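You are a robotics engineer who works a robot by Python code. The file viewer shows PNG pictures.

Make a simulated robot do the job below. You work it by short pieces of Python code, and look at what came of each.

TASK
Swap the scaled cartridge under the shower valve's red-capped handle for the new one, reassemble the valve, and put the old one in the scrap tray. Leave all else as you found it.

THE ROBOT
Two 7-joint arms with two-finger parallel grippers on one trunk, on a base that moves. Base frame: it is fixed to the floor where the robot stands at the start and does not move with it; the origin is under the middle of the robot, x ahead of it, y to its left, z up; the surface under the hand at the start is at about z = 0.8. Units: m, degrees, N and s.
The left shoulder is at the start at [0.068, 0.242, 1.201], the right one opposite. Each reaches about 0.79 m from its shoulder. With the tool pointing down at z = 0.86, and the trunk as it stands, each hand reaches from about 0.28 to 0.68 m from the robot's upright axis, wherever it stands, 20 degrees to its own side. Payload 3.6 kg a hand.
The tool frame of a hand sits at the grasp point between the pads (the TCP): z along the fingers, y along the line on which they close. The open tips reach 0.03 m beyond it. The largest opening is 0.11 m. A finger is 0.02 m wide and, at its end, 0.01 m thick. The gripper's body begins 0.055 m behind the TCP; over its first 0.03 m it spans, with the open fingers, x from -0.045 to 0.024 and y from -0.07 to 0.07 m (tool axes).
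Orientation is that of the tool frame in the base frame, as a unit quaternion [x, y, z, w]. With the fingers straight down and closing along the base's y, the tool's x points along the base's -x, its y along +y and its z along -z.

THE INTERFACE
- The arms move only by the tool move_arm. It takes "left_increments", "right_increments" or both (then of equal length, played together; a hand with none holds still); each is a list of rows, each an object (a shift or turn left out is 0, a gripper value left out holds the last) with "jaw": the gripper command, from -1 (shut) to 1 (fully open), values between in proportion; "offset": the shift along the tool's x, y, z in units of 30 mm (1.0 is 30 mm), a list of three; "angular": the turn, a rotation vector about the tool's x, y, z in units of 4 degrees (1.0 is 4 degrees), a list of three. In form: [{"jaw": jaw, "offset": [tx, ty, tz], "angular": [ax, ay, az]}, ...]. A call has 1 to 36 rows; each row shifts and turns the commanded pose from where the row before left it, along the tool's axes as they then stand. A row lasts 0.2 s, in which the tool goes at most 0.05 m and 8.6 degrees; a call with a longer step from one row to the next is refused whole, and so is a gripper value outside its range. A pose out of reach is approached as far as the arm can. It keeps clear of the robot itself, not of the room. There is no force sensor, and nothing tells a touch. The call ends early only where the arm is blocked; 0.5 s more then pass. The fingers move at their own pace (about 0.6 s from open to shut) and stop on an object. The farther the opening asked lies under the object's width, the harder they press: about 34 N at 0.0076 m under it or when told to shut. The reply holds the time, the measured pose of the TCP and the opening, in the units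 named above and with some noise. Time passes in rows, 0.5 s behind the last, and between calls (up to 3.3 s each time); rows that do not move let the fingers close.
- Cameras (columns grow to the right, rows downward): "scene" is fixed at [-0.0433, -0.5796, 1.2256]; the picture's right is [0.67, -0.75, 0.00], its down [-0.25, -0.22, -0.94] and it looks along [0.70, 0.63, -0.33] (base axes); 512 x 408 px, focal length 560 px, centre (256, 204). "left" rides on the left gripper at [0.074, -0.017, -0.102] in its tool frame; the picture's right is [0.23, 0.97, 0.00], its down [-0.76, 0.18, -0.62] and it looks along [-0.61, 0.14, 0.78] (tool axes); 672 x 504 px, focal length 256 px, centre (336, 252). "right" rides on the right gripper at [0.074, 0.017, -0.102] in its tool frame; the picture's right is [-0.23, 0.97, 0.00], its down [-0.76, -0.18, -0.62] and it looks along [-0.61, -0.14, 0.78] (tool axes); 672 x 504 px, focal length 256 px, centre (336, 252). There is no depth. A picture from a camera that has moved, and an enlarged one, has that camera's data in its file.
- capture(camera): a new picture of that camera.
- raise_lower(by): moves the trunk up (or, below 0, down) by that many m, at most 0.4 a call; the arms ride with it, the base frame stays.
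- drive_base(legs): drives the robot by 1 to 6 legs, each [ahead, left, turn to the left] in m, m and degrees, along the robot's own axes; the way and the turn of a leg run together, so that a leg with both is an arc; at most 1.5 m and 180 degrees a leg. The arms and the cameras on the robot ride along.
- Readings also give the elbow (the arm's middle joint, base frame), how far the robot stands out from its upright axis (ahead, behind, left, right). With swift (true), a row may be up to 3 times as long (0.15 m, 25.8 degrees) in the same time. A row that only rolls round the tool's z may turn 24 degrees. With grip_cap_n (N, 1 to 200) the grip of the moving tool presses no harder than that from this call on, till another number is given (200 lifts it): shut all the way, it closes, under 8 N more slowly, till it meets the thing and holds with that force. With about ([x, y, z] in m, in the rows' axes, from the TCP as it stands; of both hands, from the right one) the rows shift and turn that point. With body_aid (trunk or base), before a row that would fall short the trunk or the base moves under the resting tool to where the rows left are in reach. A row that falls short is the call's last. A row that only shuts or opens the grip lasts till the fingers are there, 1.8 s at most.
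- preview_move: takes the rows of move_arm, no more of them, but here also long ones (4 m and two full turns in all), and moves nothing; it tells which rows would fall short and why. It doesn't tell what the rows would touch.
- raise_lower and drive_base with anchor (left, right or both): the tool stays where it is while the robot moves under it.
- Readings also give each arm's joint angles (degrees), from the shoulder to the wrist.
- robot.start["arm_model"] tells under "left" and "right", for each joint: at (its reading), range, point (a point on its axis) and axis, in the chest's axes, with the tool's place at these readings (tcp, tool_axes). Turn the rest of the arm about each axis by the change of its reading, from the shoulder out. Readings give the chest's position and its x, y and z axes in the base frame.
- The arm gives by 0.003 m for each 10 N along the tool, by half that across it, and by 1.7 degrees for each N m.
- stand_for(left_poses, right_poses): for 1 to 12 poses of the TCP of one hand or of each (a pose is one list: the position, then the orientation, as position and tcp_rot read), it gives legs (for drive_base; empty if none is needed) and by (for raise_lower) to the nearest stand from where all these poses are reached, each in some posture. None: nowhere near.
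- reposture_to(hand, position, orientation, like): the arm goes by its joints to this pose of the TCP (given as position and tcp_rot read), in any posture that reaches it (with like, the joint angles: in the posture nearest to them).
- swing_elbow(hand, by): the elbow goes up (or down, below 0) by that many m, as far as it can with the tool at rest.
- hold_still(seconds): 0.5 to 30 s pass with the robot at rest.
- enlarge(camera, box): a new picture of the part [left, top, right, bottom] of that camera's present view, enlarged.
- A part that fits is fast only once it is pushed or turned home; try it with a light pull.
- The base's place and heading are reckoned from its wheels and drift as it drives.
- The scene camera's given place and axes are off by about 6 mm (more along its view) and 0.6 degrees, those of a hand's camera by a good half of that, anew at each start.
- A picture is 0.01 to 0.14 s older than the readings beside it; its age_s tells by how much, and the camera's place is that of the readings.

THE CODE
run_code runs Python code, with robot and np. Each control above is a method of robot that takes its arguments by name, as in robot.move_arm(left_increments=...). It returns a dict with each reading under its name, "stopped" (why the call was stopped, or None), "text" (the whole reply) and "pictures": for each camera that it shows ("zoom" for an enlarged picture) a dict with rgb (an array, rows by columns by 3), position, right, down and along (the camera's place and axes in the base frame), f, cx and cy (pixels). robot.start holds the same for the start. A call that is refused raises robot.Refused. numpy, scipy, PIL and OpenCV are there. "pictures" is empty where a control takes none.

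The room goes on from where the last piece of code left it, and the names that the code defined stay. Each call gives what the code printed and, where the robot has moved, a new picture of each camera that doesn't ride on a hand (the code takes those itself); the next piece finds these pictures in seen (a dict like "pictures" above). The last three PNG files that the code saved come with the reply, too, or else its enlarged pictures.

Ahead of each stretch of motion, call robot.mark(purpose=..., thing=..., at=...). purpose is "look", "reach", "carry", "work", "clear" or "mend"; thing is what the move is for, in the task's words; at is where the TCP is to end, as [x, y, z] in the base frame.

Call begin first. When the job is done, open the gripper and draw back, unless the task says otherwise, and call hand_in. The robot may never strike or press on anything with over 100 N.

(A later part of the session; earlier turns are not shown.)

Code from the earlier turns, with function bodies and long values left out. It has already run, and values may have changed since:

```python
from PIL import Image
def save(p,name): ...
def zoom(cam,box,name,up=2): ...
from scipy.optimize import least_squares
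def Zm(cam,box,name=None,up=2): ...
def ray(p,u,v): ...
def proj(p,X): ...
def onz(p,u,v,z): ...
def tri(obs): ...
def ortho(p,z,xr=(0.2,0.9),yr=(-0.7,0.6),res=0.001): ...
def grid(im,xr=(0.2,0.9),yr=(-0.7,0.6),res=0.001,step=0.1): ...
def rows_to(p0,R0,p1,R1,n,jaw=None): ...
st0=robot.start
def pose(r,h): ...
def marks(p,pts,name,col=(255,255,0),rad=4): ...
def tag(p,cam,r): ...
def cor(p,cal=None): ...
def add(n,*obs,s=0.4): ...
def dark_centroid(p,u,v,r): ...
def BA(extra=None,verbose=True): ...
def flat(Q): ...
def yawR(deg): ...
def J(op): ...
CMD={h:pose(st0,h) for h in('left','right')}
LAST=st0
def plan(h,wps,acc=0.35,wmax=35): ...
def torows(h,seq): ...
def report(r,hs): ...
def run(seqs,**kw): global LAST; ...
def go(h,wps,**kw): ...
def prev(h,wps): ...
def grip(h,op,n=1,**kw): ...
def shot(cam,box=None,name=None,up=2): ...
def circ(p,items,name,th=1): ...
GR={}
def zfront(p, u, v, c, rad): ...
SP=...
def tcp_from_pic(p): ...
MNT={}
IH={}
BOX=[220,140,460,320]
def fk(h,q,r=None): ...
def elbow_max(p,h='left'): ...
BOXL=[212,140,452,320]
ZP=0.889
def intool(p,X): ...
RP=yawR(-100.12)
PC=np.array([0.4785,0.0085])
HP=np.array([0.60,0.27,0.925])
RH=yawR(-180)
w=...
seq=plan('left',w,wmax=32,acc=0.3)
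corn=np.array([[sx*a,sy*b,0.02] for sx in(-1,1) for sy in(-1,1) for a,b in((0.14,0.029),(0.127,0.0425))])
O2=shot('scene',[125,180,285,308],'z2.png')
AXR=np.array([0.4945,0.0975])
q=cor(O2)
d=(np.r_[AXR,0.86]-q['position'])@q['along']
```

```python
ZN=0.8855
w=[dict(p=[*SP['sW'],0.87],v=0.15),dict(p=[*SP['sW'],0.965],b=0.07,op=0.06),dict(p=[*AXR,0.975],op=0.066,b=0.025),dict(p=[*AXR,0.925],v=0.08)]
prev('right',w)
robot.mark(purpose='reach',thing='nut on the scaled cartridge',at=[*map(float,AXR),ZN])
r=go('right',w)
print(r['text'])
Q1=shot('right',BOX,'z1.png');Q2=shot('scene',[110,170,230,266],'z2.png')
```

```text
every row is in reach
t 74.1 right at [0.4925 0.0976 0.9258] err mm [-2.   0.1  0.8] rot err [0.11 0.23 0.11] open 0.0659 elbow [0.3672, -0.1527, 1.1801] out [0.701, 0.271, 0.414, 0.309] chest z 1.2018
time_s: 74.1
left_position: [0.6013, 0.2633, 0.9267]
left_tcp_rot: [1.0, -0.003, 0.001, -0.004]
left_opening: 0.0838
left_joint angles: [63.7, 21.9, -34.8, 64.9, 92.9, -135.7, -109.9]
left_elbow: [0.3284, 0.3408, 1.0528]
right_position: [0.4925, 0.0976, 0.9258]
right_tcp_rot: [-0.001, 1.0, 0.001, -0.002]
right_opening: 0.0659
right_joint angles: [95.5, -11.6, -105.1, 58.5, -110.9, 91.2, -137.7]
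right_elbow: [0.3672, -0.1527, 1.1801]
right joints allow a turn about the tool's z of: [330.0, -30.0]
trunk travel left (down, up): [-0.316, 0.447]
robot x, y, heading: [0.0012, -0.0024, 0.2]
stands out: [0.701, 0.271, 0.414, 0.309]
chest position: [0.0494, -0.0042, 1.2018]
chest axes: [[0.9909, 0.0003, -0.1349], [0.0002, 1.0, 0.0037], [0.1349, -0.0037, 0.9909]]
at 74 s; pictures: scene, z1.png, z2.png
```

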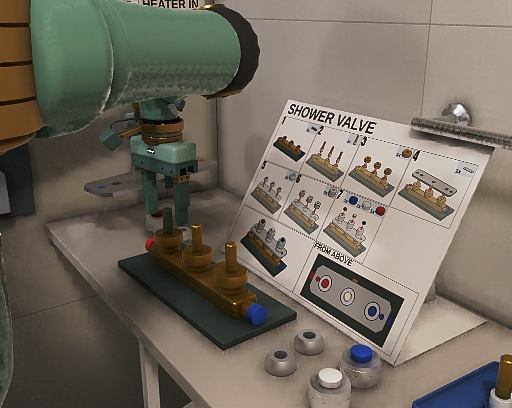

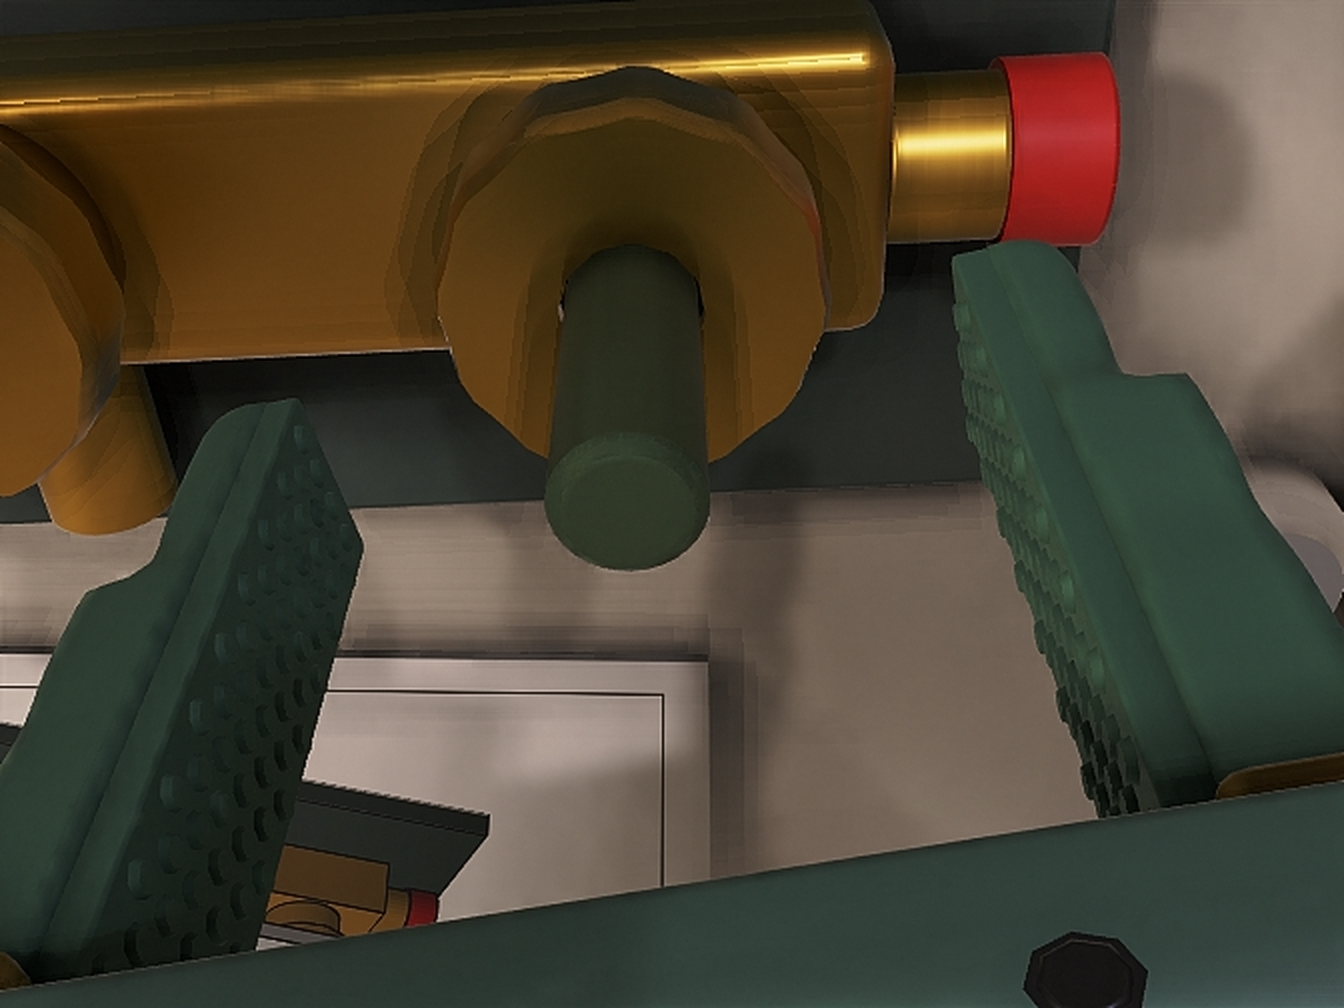

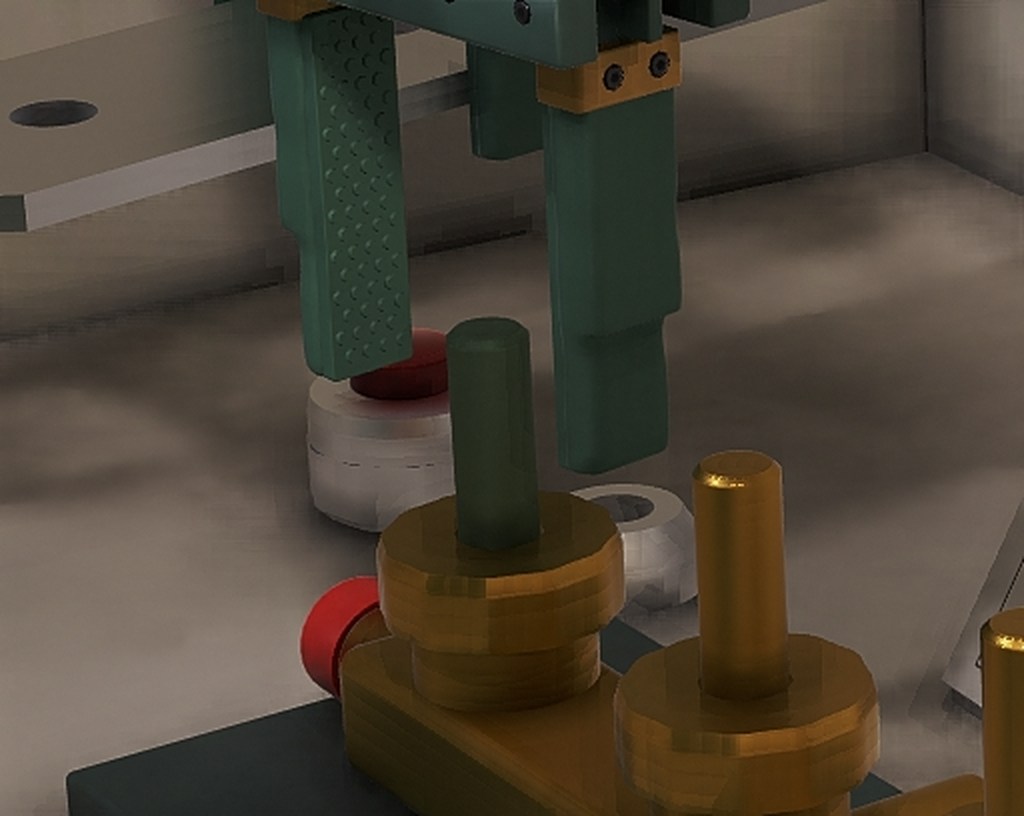

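```python
T1=shot('left',[0,200,336,452],'z1.png');T2=shot('scene',[0,90,160,218],'z2.png')
im=np.asarray(T1['rgb']).astype(float);Image.fromarray((255*(im/255)**0.55).astype(np.uint8)).save('z1.png')
im=np.asarray(T2['rgb']).astype(float);Image.fromarray((255*(im/255)**0.55).astype(np.uint8)).save('z2.png')
a,b=fk('left',LAST['left_joint angles']);print(a)
a2,b2=fk('left',LAST['left_joint angles'],st0);print(a2[-1],np.degrees((b2*CMD['left'][1].inv()).as_rotvec()))
print(proj(cor(T2),a))
```

```text
[[0.0686 0.1695 1.2   ]
 [0.0686 0.2375 1.2003]
 [0.1406 0.2726 1.1518]
 [0.3271 0.339  1.0551]
 [0.4227 0.3257 1.0609]
 [0.5993 0.2626 1.1171]
 [0.5995 0.2629 1.0621]
 [0.6    0.2638 0.927 ]]
[0.5999 0.2665 0.9278] [ 0.196  -0.2466 -0.2903]
[[-1379.4693  -345.1785]
 [-1464.3947  -359.5924]
 [ -964.2061  -123.1092]
 [  -86.4165   183.6312]
 [  285.8738   117.1957]
 [  939.8918  -132.1781]
 [  952.4231    58.552 ]
 [  981.0395   499.1163]]
at 74 s; pictures: z1.png, z2.png
```

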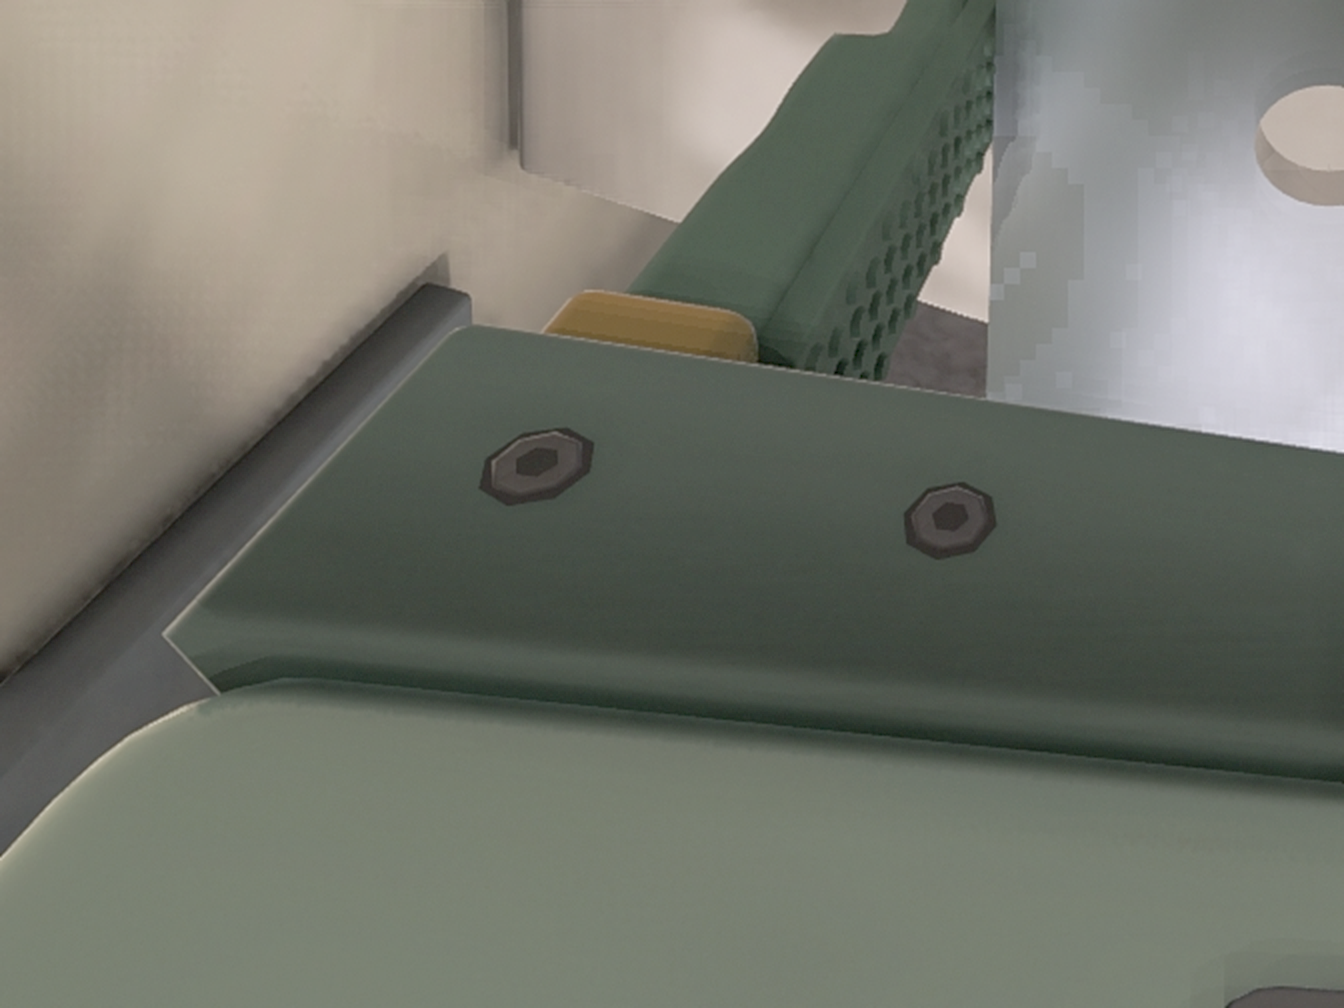

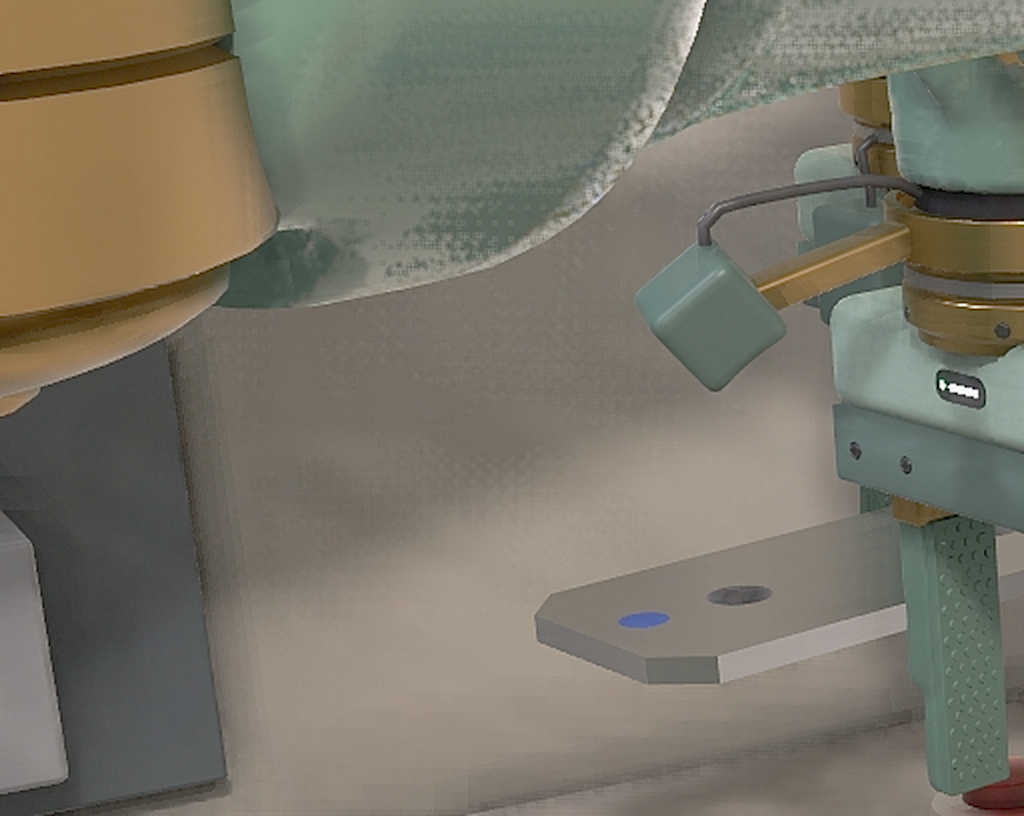

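```python
HP=np.array([0.615,0.252,0.925])
robot.mark(purpose='mend',thing='cover plate, held clear of the wall unit',at=[float(x) for x in HP])
r=go('left',[dict(p=HP,v=0.04)])
print(r['text'])
```

```text
t 75.2 left at [0.6141 0.2512 0.9257] err mm [-0.9 -0.8  0.7] rot err [ 0.34 -0.11 -0.23] open 0.0838 elbow [0.3367, 0.322, 1.0663] out [0.715, 0.271, 0.397, 0.305] chest z 1.2023
time_s: 75.2
left_position: [0.6141, 0.2512, 0.9257]
left_tcp_rot: [1.0, -0.002, 0.001, -0.003]
left_opening: 0.0838
left_joint angles: [66.5, 18.2, -35.6, 58.5, 88.9, -132.4, -112.9]
left_elbow: [0.3367, 0.322, 1.0663]
right_position: [0.4921, 0.1018, 0.9259]
right_tcp_rot: [-0.001, 1.0, -0.001, -0.002]
right_opening: 0.0659
right_joint angles: [95.5, -11.5, -105.1, 58.6, -110.9, 91.2, -137.6]
right_elbow: [0.3672, -0.1527, 1.1801]
left joints allow a turn about the tool's z of: [50.0, -330.0]
trunk travel left (down, up): [-0.316, 0.447]
robot x, y, heading: [0.0011, -0.0023, 0.2]
stands out: [0.715, 0.271, 0.397, 0.305]
chest position: [0.0487, -0.0004, 1.2023]
chest axes: [[0.9909, 0.0002, -0.1343], [-0.0002, 1.0, -0.0001], [0.1343, 0.0002, 0.9909]]
at 75 s; pictures: scene
```

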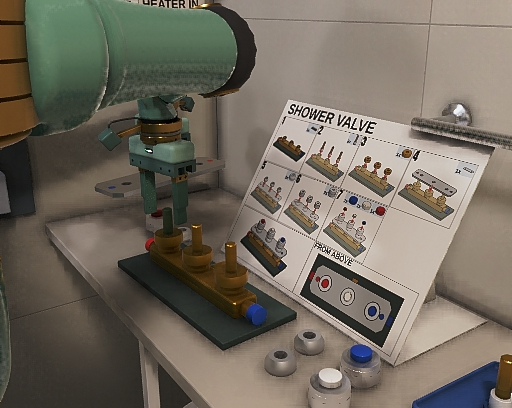

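```python
def gam(p,name,g=0.6):
    im=np.asarray(p['rgb']).astype(float);Image.fromarray((255*(im/255)**g).astype(np.uint8)).save(name)
T3=shot('scene',[90,0,250,128]);gam(T3,'z1.png')
T4=shot('right',[400,200,672,404]);gam(T4,'z2.png')
T5=shot('right',None);gam(T5,'z3.png')
```

```text
at 75 s; pictures: z1.png, z2.png, z3.png
```

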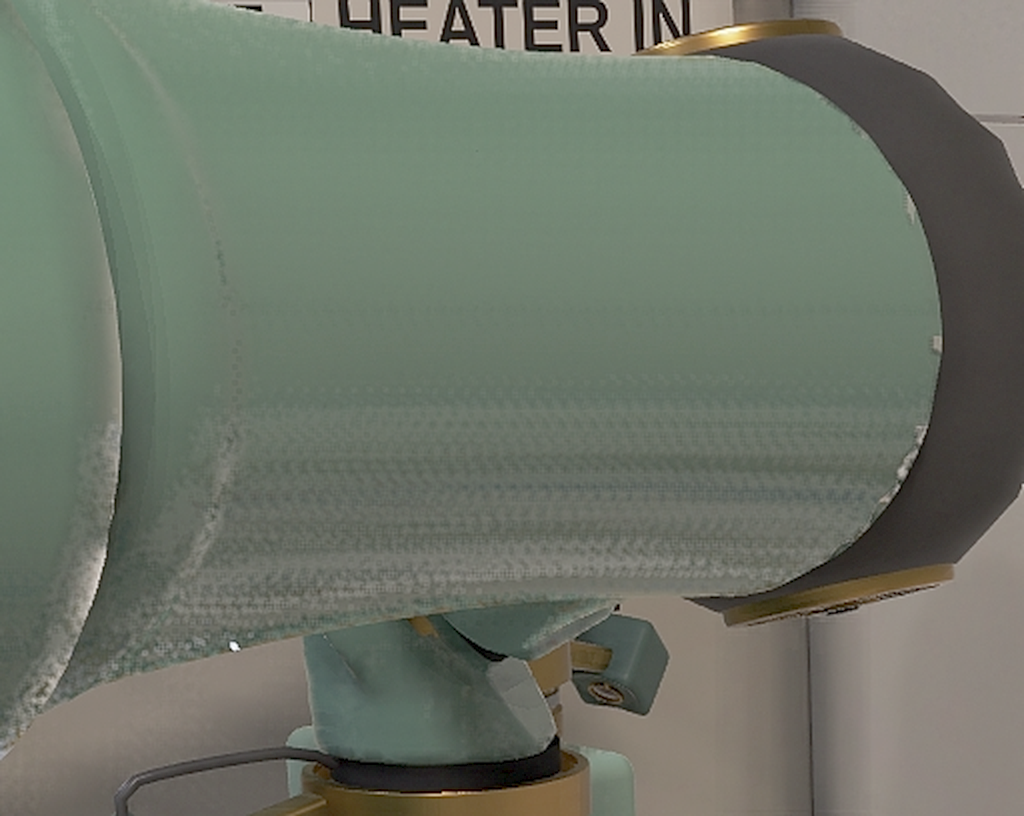

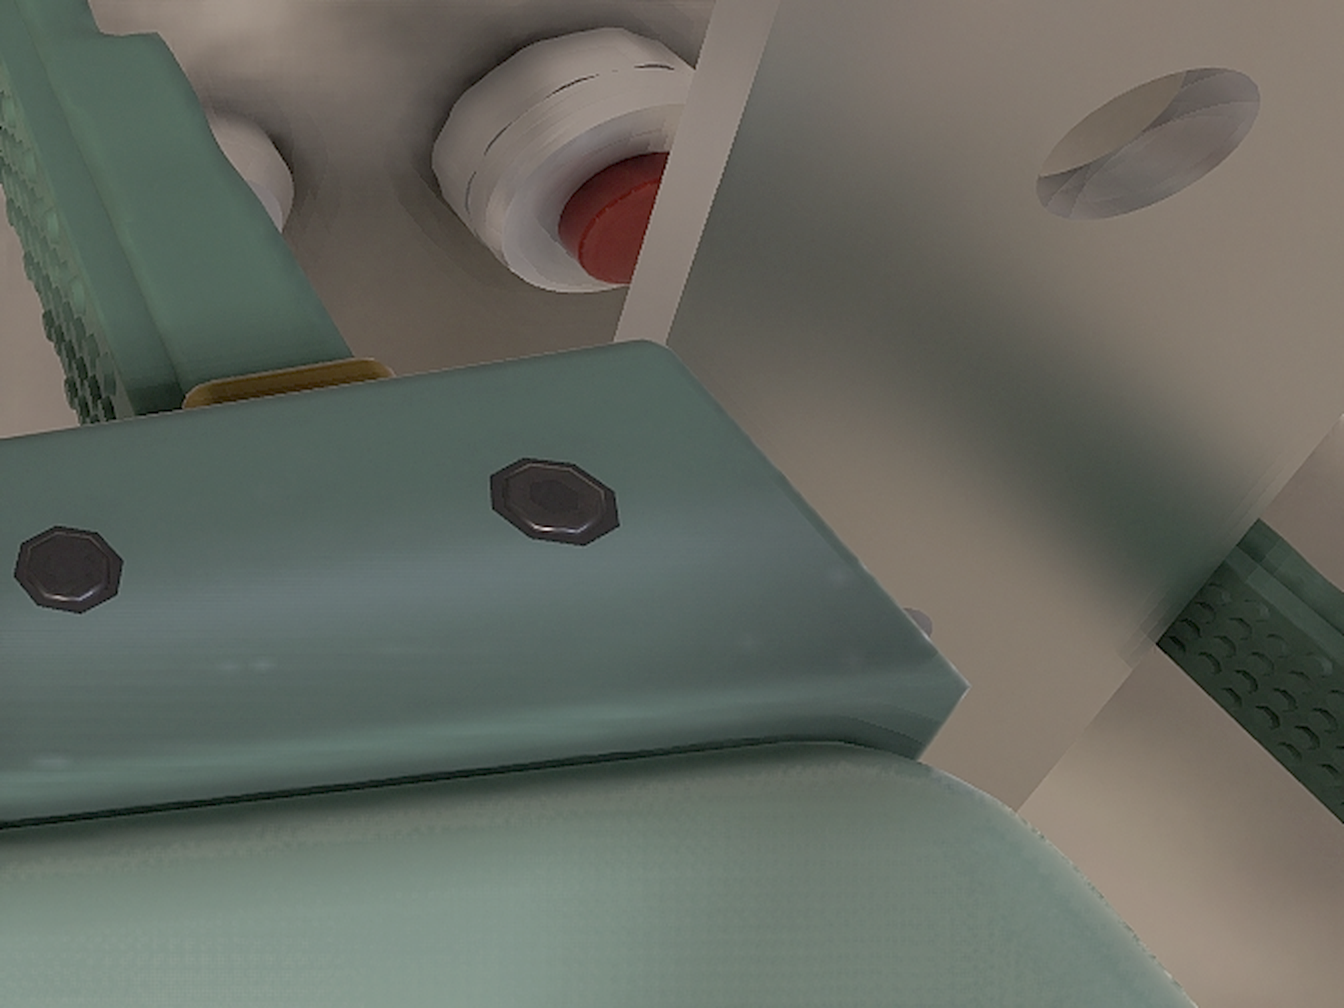

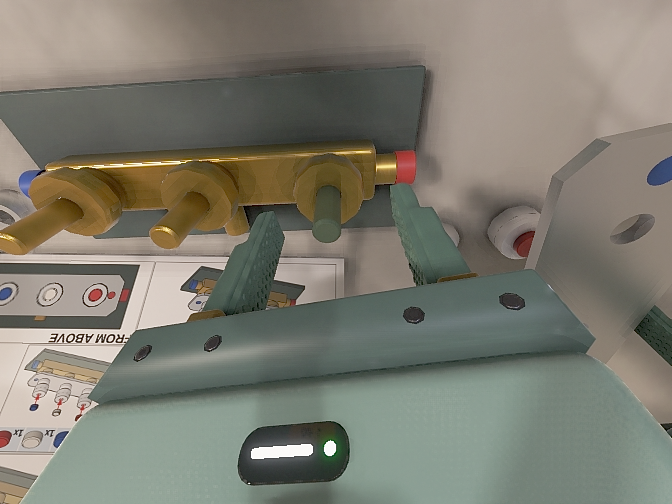

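```python
_rep=report
def report(r,hs):
    _rep(r,hs);print('   chest',r['chest position'],'roll',r['chest axes'][1][2])
robot.mark(purpose='reach',thing='nut on the scaled cartridge',at=[*map(float,AXR),ZN])
r=go('right',[dict(p=[*AXR,ZN],op=0.064,v=0.06)])
Q3=shot('right',BOX,'z1.png');Q4=shot('scene',[110,180,230,276],'z2.png')
print(intool(Q3,onz(cor(Q3),640,500,0.869)))
```

```text
t 77.5 right at [0.4919 0.0974 0.8858] err mm [-2.6 -0.1  0.3] rot err [0.34 0.   0.11] open 0.0638 elbow [0.3632, -0.1512, 1.1525] out [0.715, 0.271, 0.397, 0.305] chest z 1.2019
   chest [0.0489, -0.0004, 1.2019] roll -0.0002
[-0.002   0.0003  0.016 ]
at 78 s; pictures: scene, z1.png, z2.png
```

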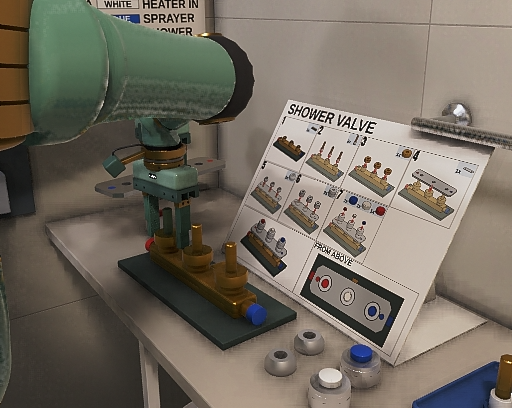

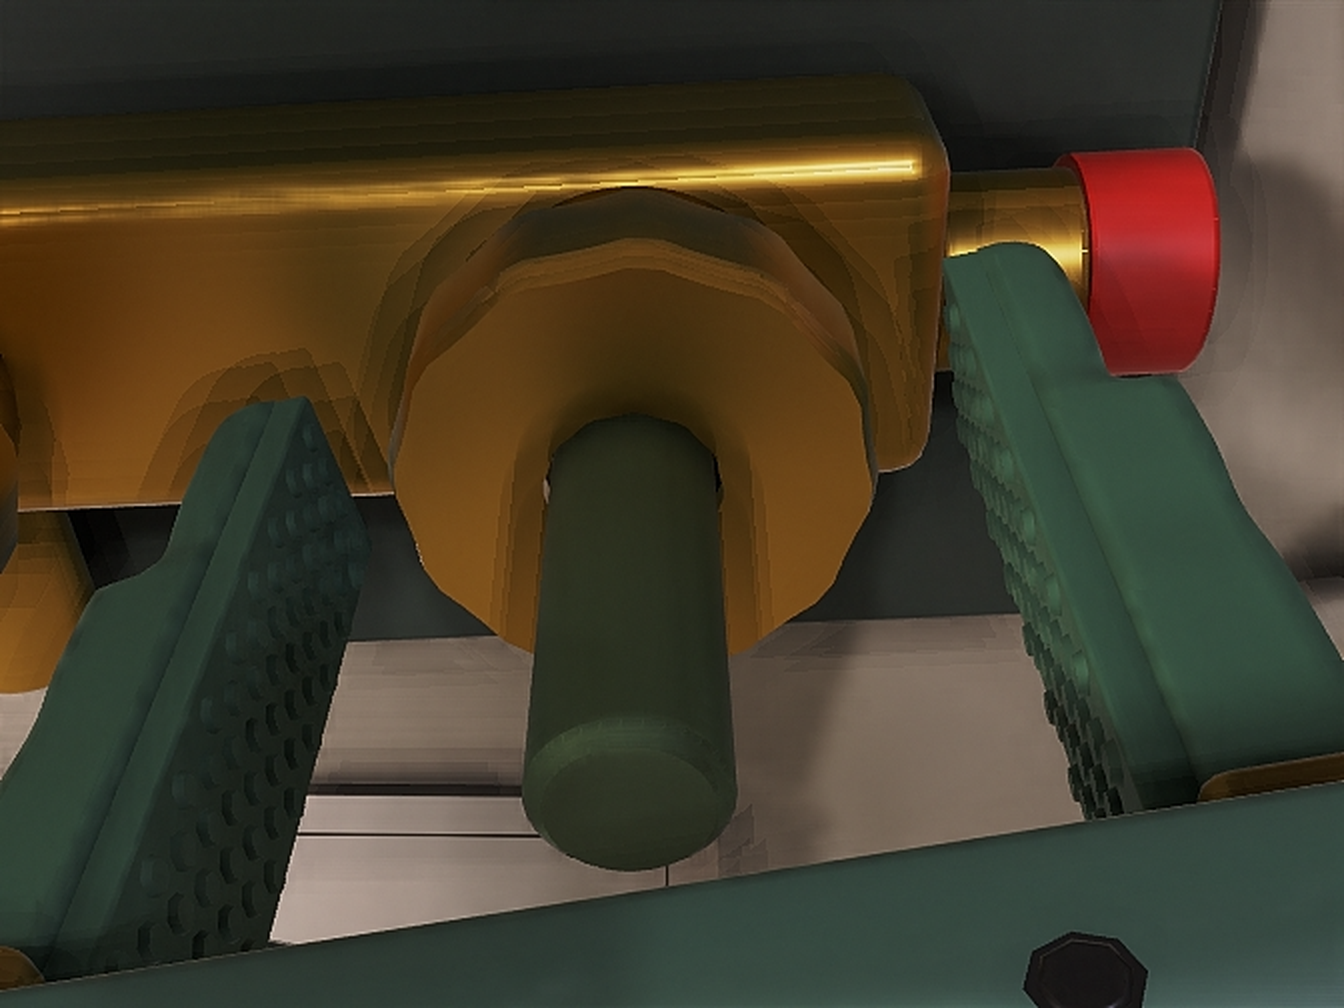

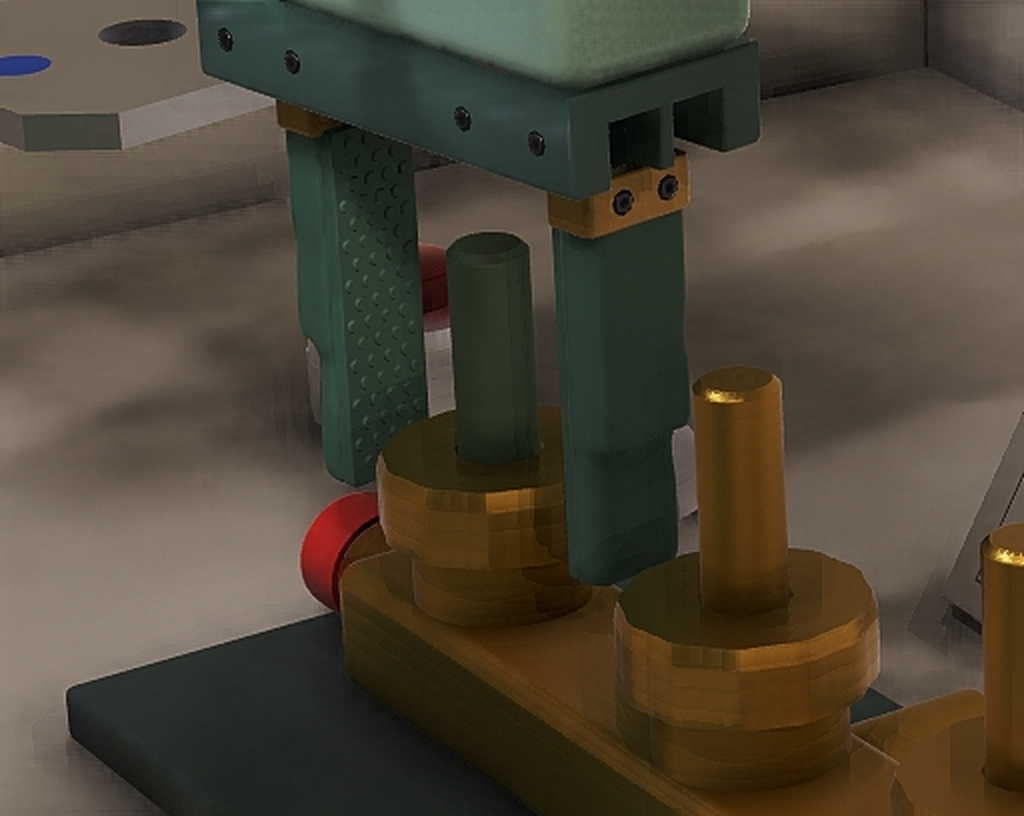

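```python
r=grip('right',0.0)
GR['nut']=pose(LAST,'right');IH['nut']=shot('right',BOX)
robot.mark(purpose='work',thing='nut on the scaled cartridge',at=[*map(float,AXR),ZN+0.006])
r=go('right',[dict(p=[*AXR,ZN+0.006],v=0.02)])
Q5=shot('right',BOX,'z1.png');Q6=shot('scene',[110,180,230,276],'z2.png');gam(shot('scene',[60,0,220,60]),'z3.png')
```

```text
t 78.5 right at [0.4935 0.0971 0.8865] err mm [-1.  -0.4  1. ] rot err [0.   0.   0.23] open 0.0475 elbow [0.3632, -0.1486, 1.1519] out [0.715, 0.271, 0.397, 0.305] chest z 1.2019
   chest [0.0487, -0.0006, 1.2019] roll 0.0
t 79.1 right at [0.4935 0.0972 0.8866] err mm [-1.  -0.3 -4.9] rot err [-0.11  0.    0.34] open 0.0475 elbow [0.366, -0.1511, 1.1541] out [0.716, 0.271, 0.397, 0.305] chest z 1.2029
   chest [0.05, 0.0004, 1.2029] roll -0.0002
at 79 s; pictures: scene, z1.png, z2.png, z3.png
```

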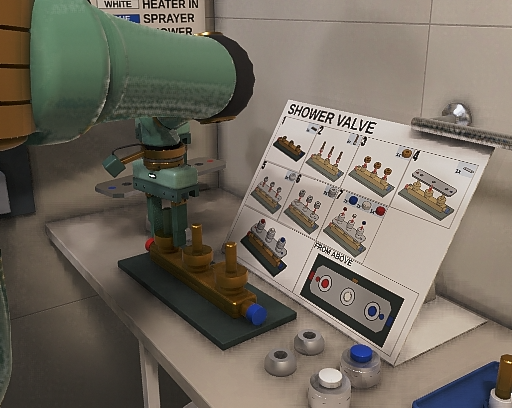

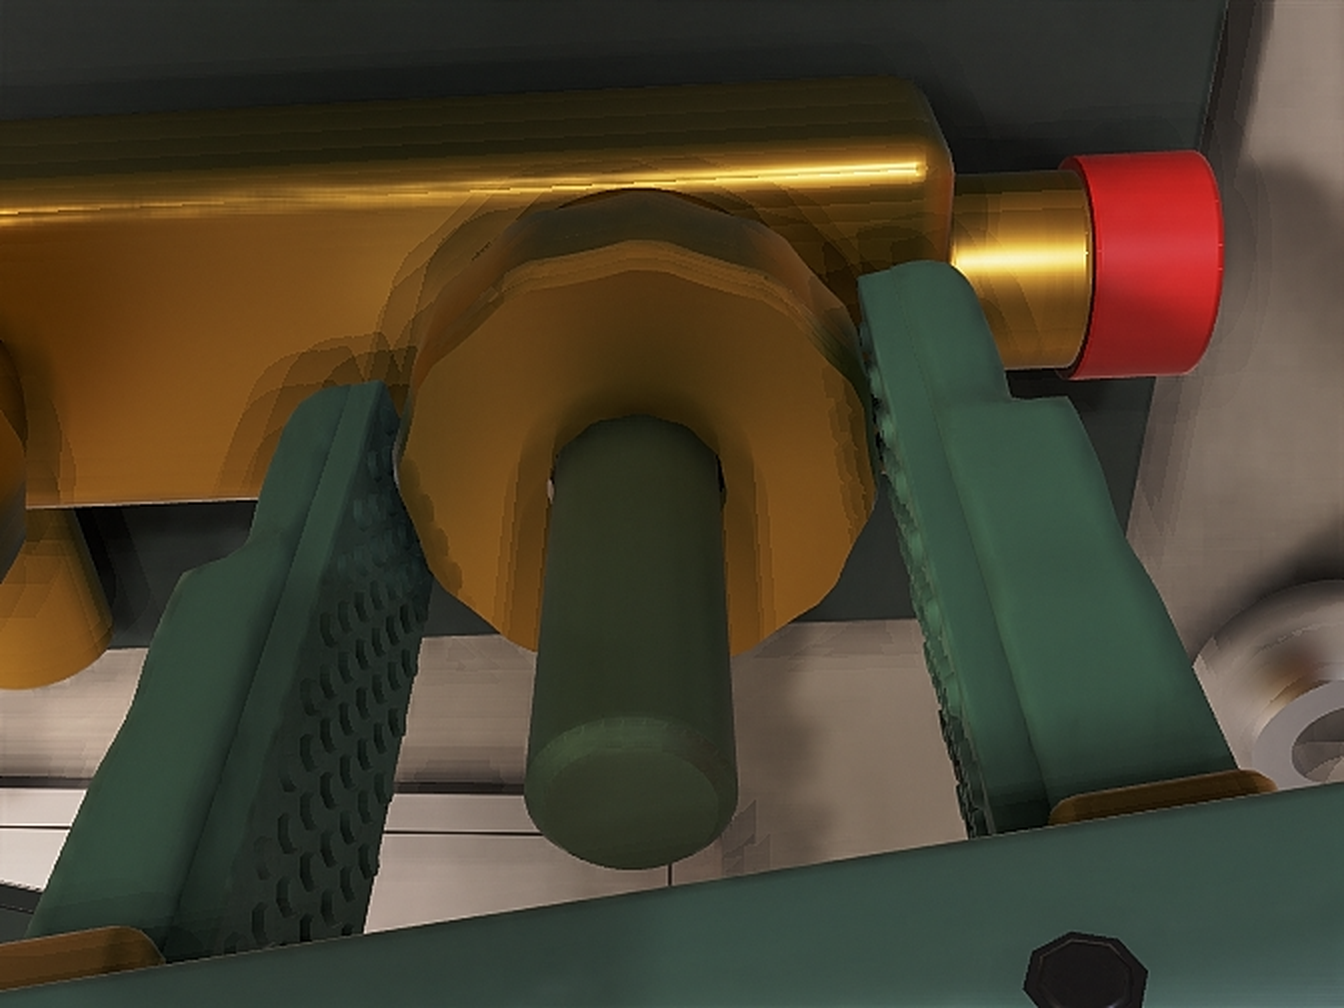

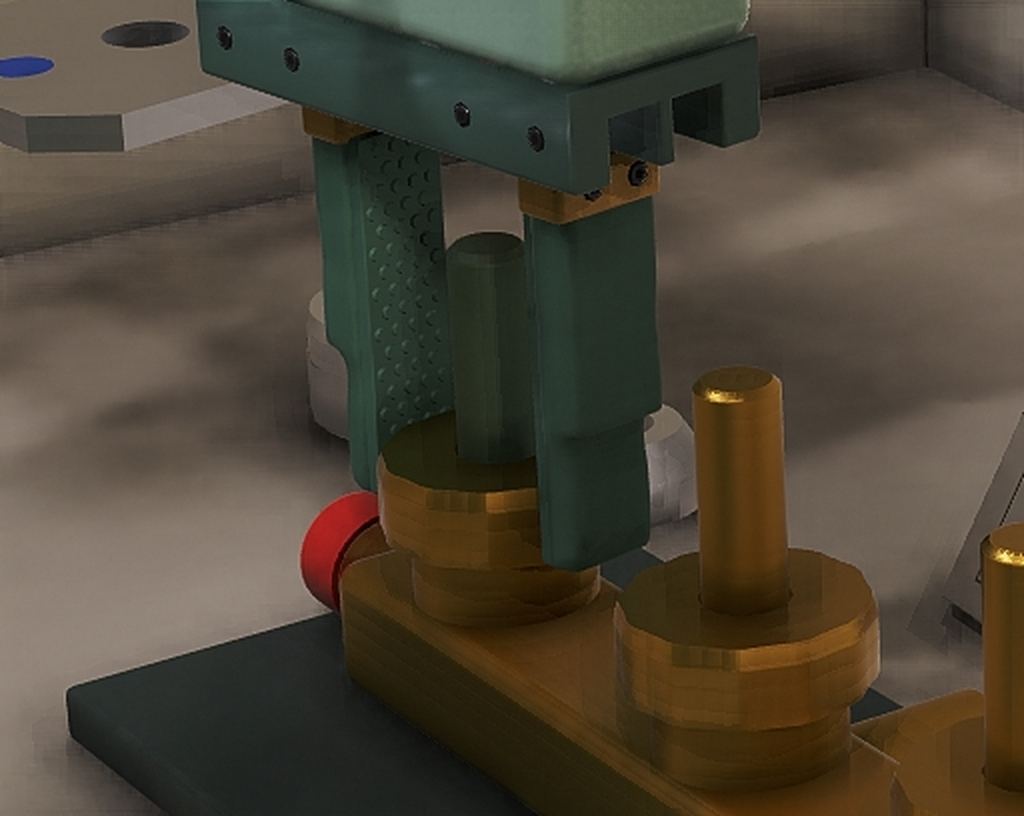

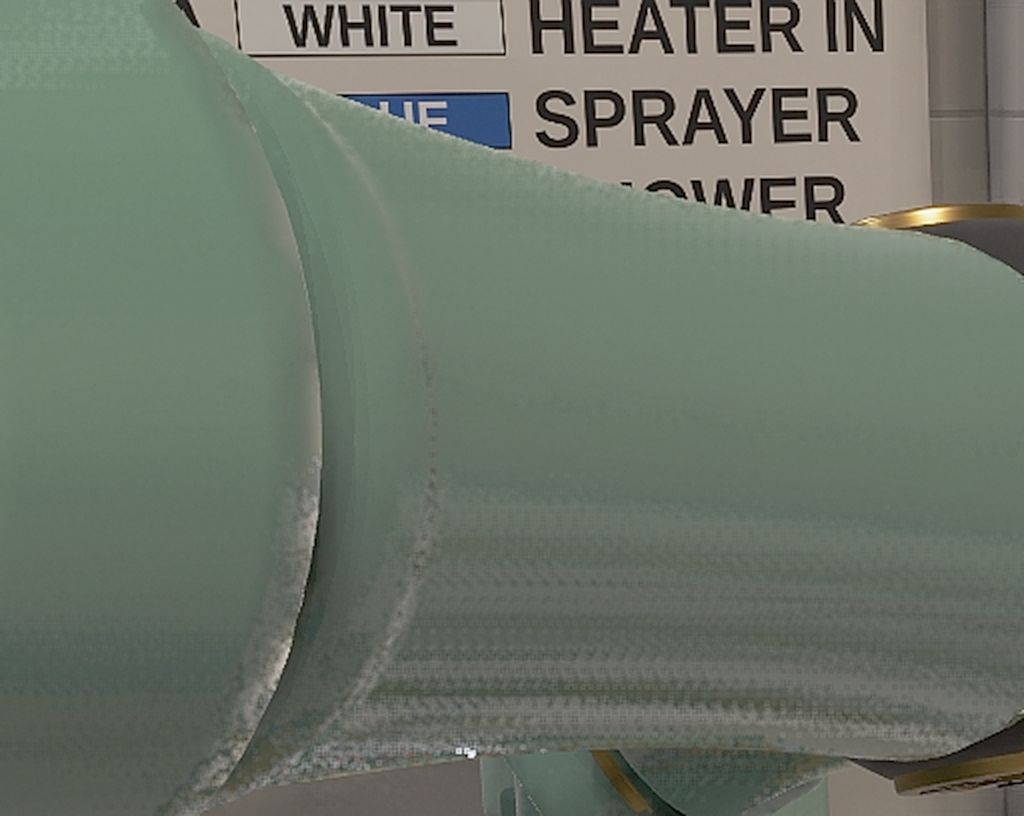

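```python
robot.mark(purpose='work',thing='nut on the scaled cartridge',at=[*map(float,AXR),ZN+0.003])
r=go('right',[dict(p=[*AXR,ZN+0.003],R=yawR(24),v=0.02)])
print([l for l in r['text'].split('\n') if 'allow' in l or 'right_joint' in l])
Q7=shot('right',BOX,'z1.png');Q8=shot('scene',[110,180,230,276],'z2.png')
```

```text
t 80.3 right at [0.4934 0.0972 0.886 ] err mm [-1.1 -0.3 -2.5] rot err [-0.09 -0.14 -0.1 ] open 0.047 elbow [0.3638, -0.1472, 1.1624] out [0.715, 0.271, 0.397, 0.305] chest z 1.2029
   chest [0.0499, 0.0012, 1.2029] roll 0.0
['right_joint angles: [91.5, -12.1, -107.6, 56.3, -111.4, 87.0, -160.5]', "right joints allow a turn about the tool's z of: [350.0, -10.0]"]
at 80 s; pictures: scene, z1.png, z2.png
```

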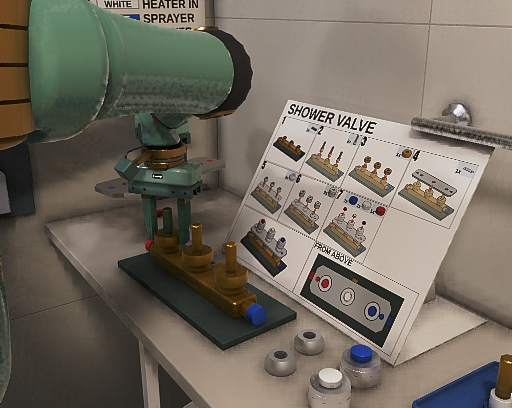

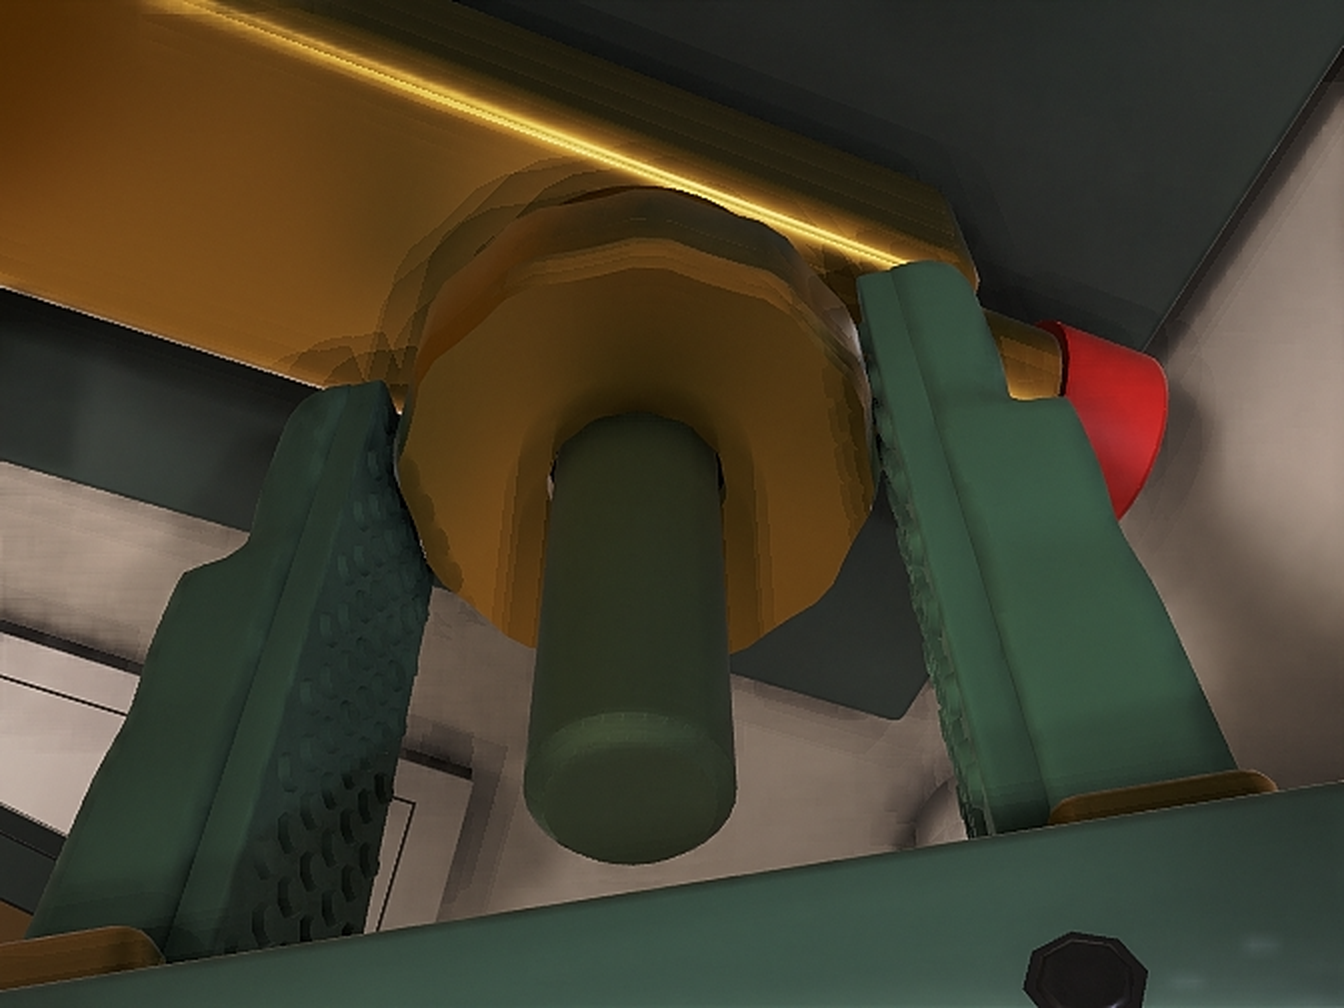

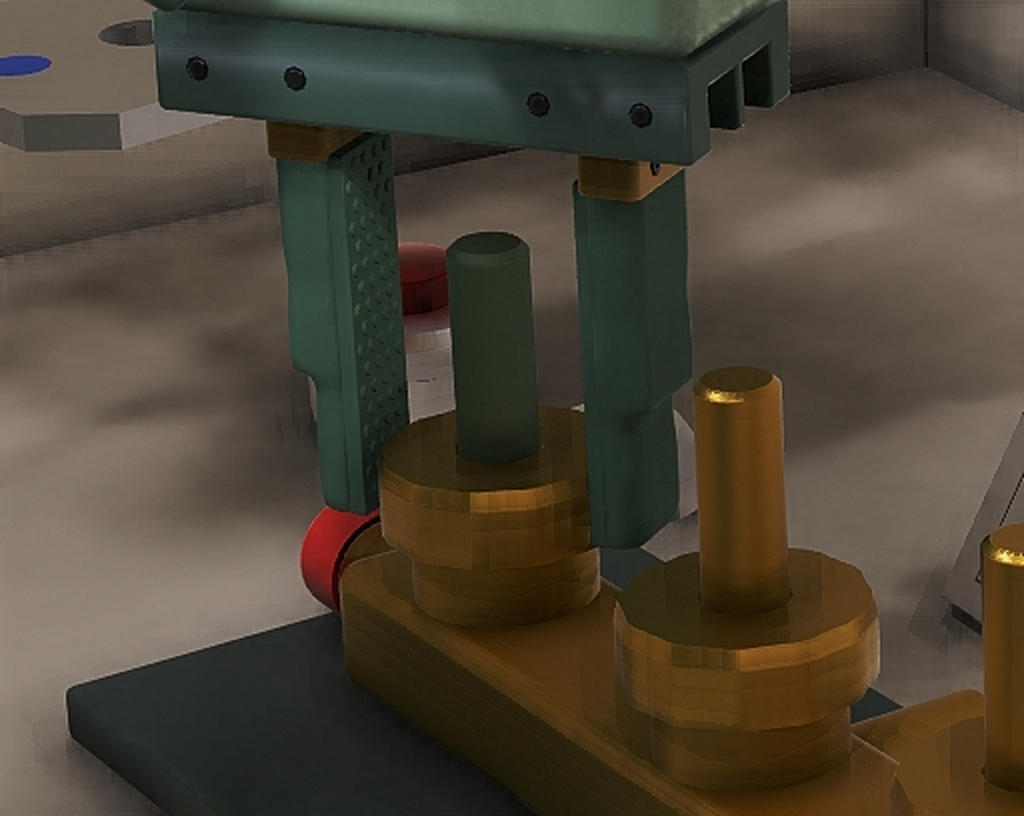

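```python
def toolpic(p):
    # the corrected camera in its own hand's tool frame (free of pose noise)
    h=p['cam'];q=dict(p);t,R=MNT[h];M=R.as_matrix()
    q['position']=t;q['right'],q['down'],q['along']=M.T
    return cor(q)
def fitcirc(p,pix,z):
    q=toolpic(p);X=np.array([onz(q,u,v,z) for u,v in pix])
    s=least_squares(lambda c:np.hypot(X[:,0]-c[0],X[:,1]-c[1])-c[2],[0,0,0.02]);return s.x*1000,np.abs(s.fun).max()*1000
print(MNT['right'][0],MNT['left'][0])
for z in(0.016,0.017,0.018):
    print(z,fitcirc(Q5,[(636,271),(766,302),(857,396),(836,592),(735,656),(533,653),(436,577),(414,386),(509,295)],z))
for p in(Q3,Q5,Q7):
    print(tcp_from_pic(p)[0],p['hands']['right'][0])
print('stem top',[onz(toolpic(p),u,v,0.8860-0.911)*1000 for p,u,v in((Q3,630,808),(Q5,631,806),(Q7,631,801))])
```

```text
[ 0.074   0.0177 -0.1028] [ 0.074  -0.0188 -0.1022]
0.016 (array([-1.0505,  0.2141, 23.0743]), np.float64(0.48019077524919657))
0.017 (array([-1.6849,  0.0561, 23.2725]), np.float64(0.48431463324841856))
0.018 (array([-2.3192, -0.102 , 23.4706]), np.float64(0.48843847919956274))
[0.4944 0.097  0.885 ] [0.4919 0.0974 0.8858]
[0.4934 0.0969 0.885 ] [0.4935 0.0972 0.8866]
[0.4936 0.0965 0.8869] [0.4934 0.0972 0.886 ]
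stem top [array([ -2.2471,  -0.3702, -25.    ]), array([ -2.0578,  -0.2473, -25.    ]), array([ -1.544 ,  -0.1227, -25.    ])]
at 80 s; pictures: none, as the robot has not moved
```

```python
def torows(h,seq):
    p,R=CMD[h];rows=[]
    for pn,Rn,j in seq:
        rows.append({'jaw':float(j),'offset':[round(float(x),7)+0.0 for x in R.inv().apply(pn-p)/0.03],'angular':[round(float(x),7)+0.0 for x in np.degrees((R.inv()*Rn).as_rotvec())/4]});p,R=pn,Rn
    return rows
def rollseq(p,y0,y1,jaw,wmax=23.5):
    D=abs(y1-y0);n=int(np.ceil(D/wmax))+1
    while True:
        wts=np.minimum(1,np.minimum(np.arange(n)+1,n-np.arange(n))/2.5);st=wts/wts.sum()*D
        if st.max()<=wmax: break
        n+=1
    return [(np.array(p,float),yawR(y0+np.sign(y1-y0)*a),jaw) for a in np.cumsum(st)]
AXN=np.array([0.4953,0.0975]);pn=np.r_[AXN,ZN]
jo=J(0.061)
seq=[(CMD['right'][0],CMD['right'][1],jo),(pn,yawR(18),jo)]+rollseq(pn,18,-276,jo)
print(len(seq),robot.preview_move(right_increments=torows('right',seq))['text'])
robot.mark(purpose='reach',thing='nut on the scaled cartridge, new grip for unscrewing',at=[float(x) for x in pn])
r=run({'right':seq})
print([l for l in r['text'].split('\n') if 'allow' in l or 'right_joint' in l or 'left_pos' in l])
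U1=shot('right',BOX,'z1.png');U2=shot('scene',[110,180,230,276],'z2.png')
```

```text
17 every row is in reach
t 84.3 right at [0.4938 0.0978 0.8856] err mm [-1.5  0.3  0.1] rot err [ 0.01  0.16 -0.32] open 0.0614 elbow [0.3522, -0.1534, 1.1099] out [0.715, 0.271, 0.397, 0.304] chest z 1.2029
   chest [0.0496, -0.0001, 1.2029] roll -0.0001
['left_position: [0.6145, 0.2515, 0.9255]', 'right_joint angles: [79.1, -11.0, -86.1, 55.3, -141.5, 103.6, 130.3]', "right joints allow a turn about the tool's z of: [50.0, -310.0]"]
at 84 s; pictures: scene, z1.png, z2.png
```

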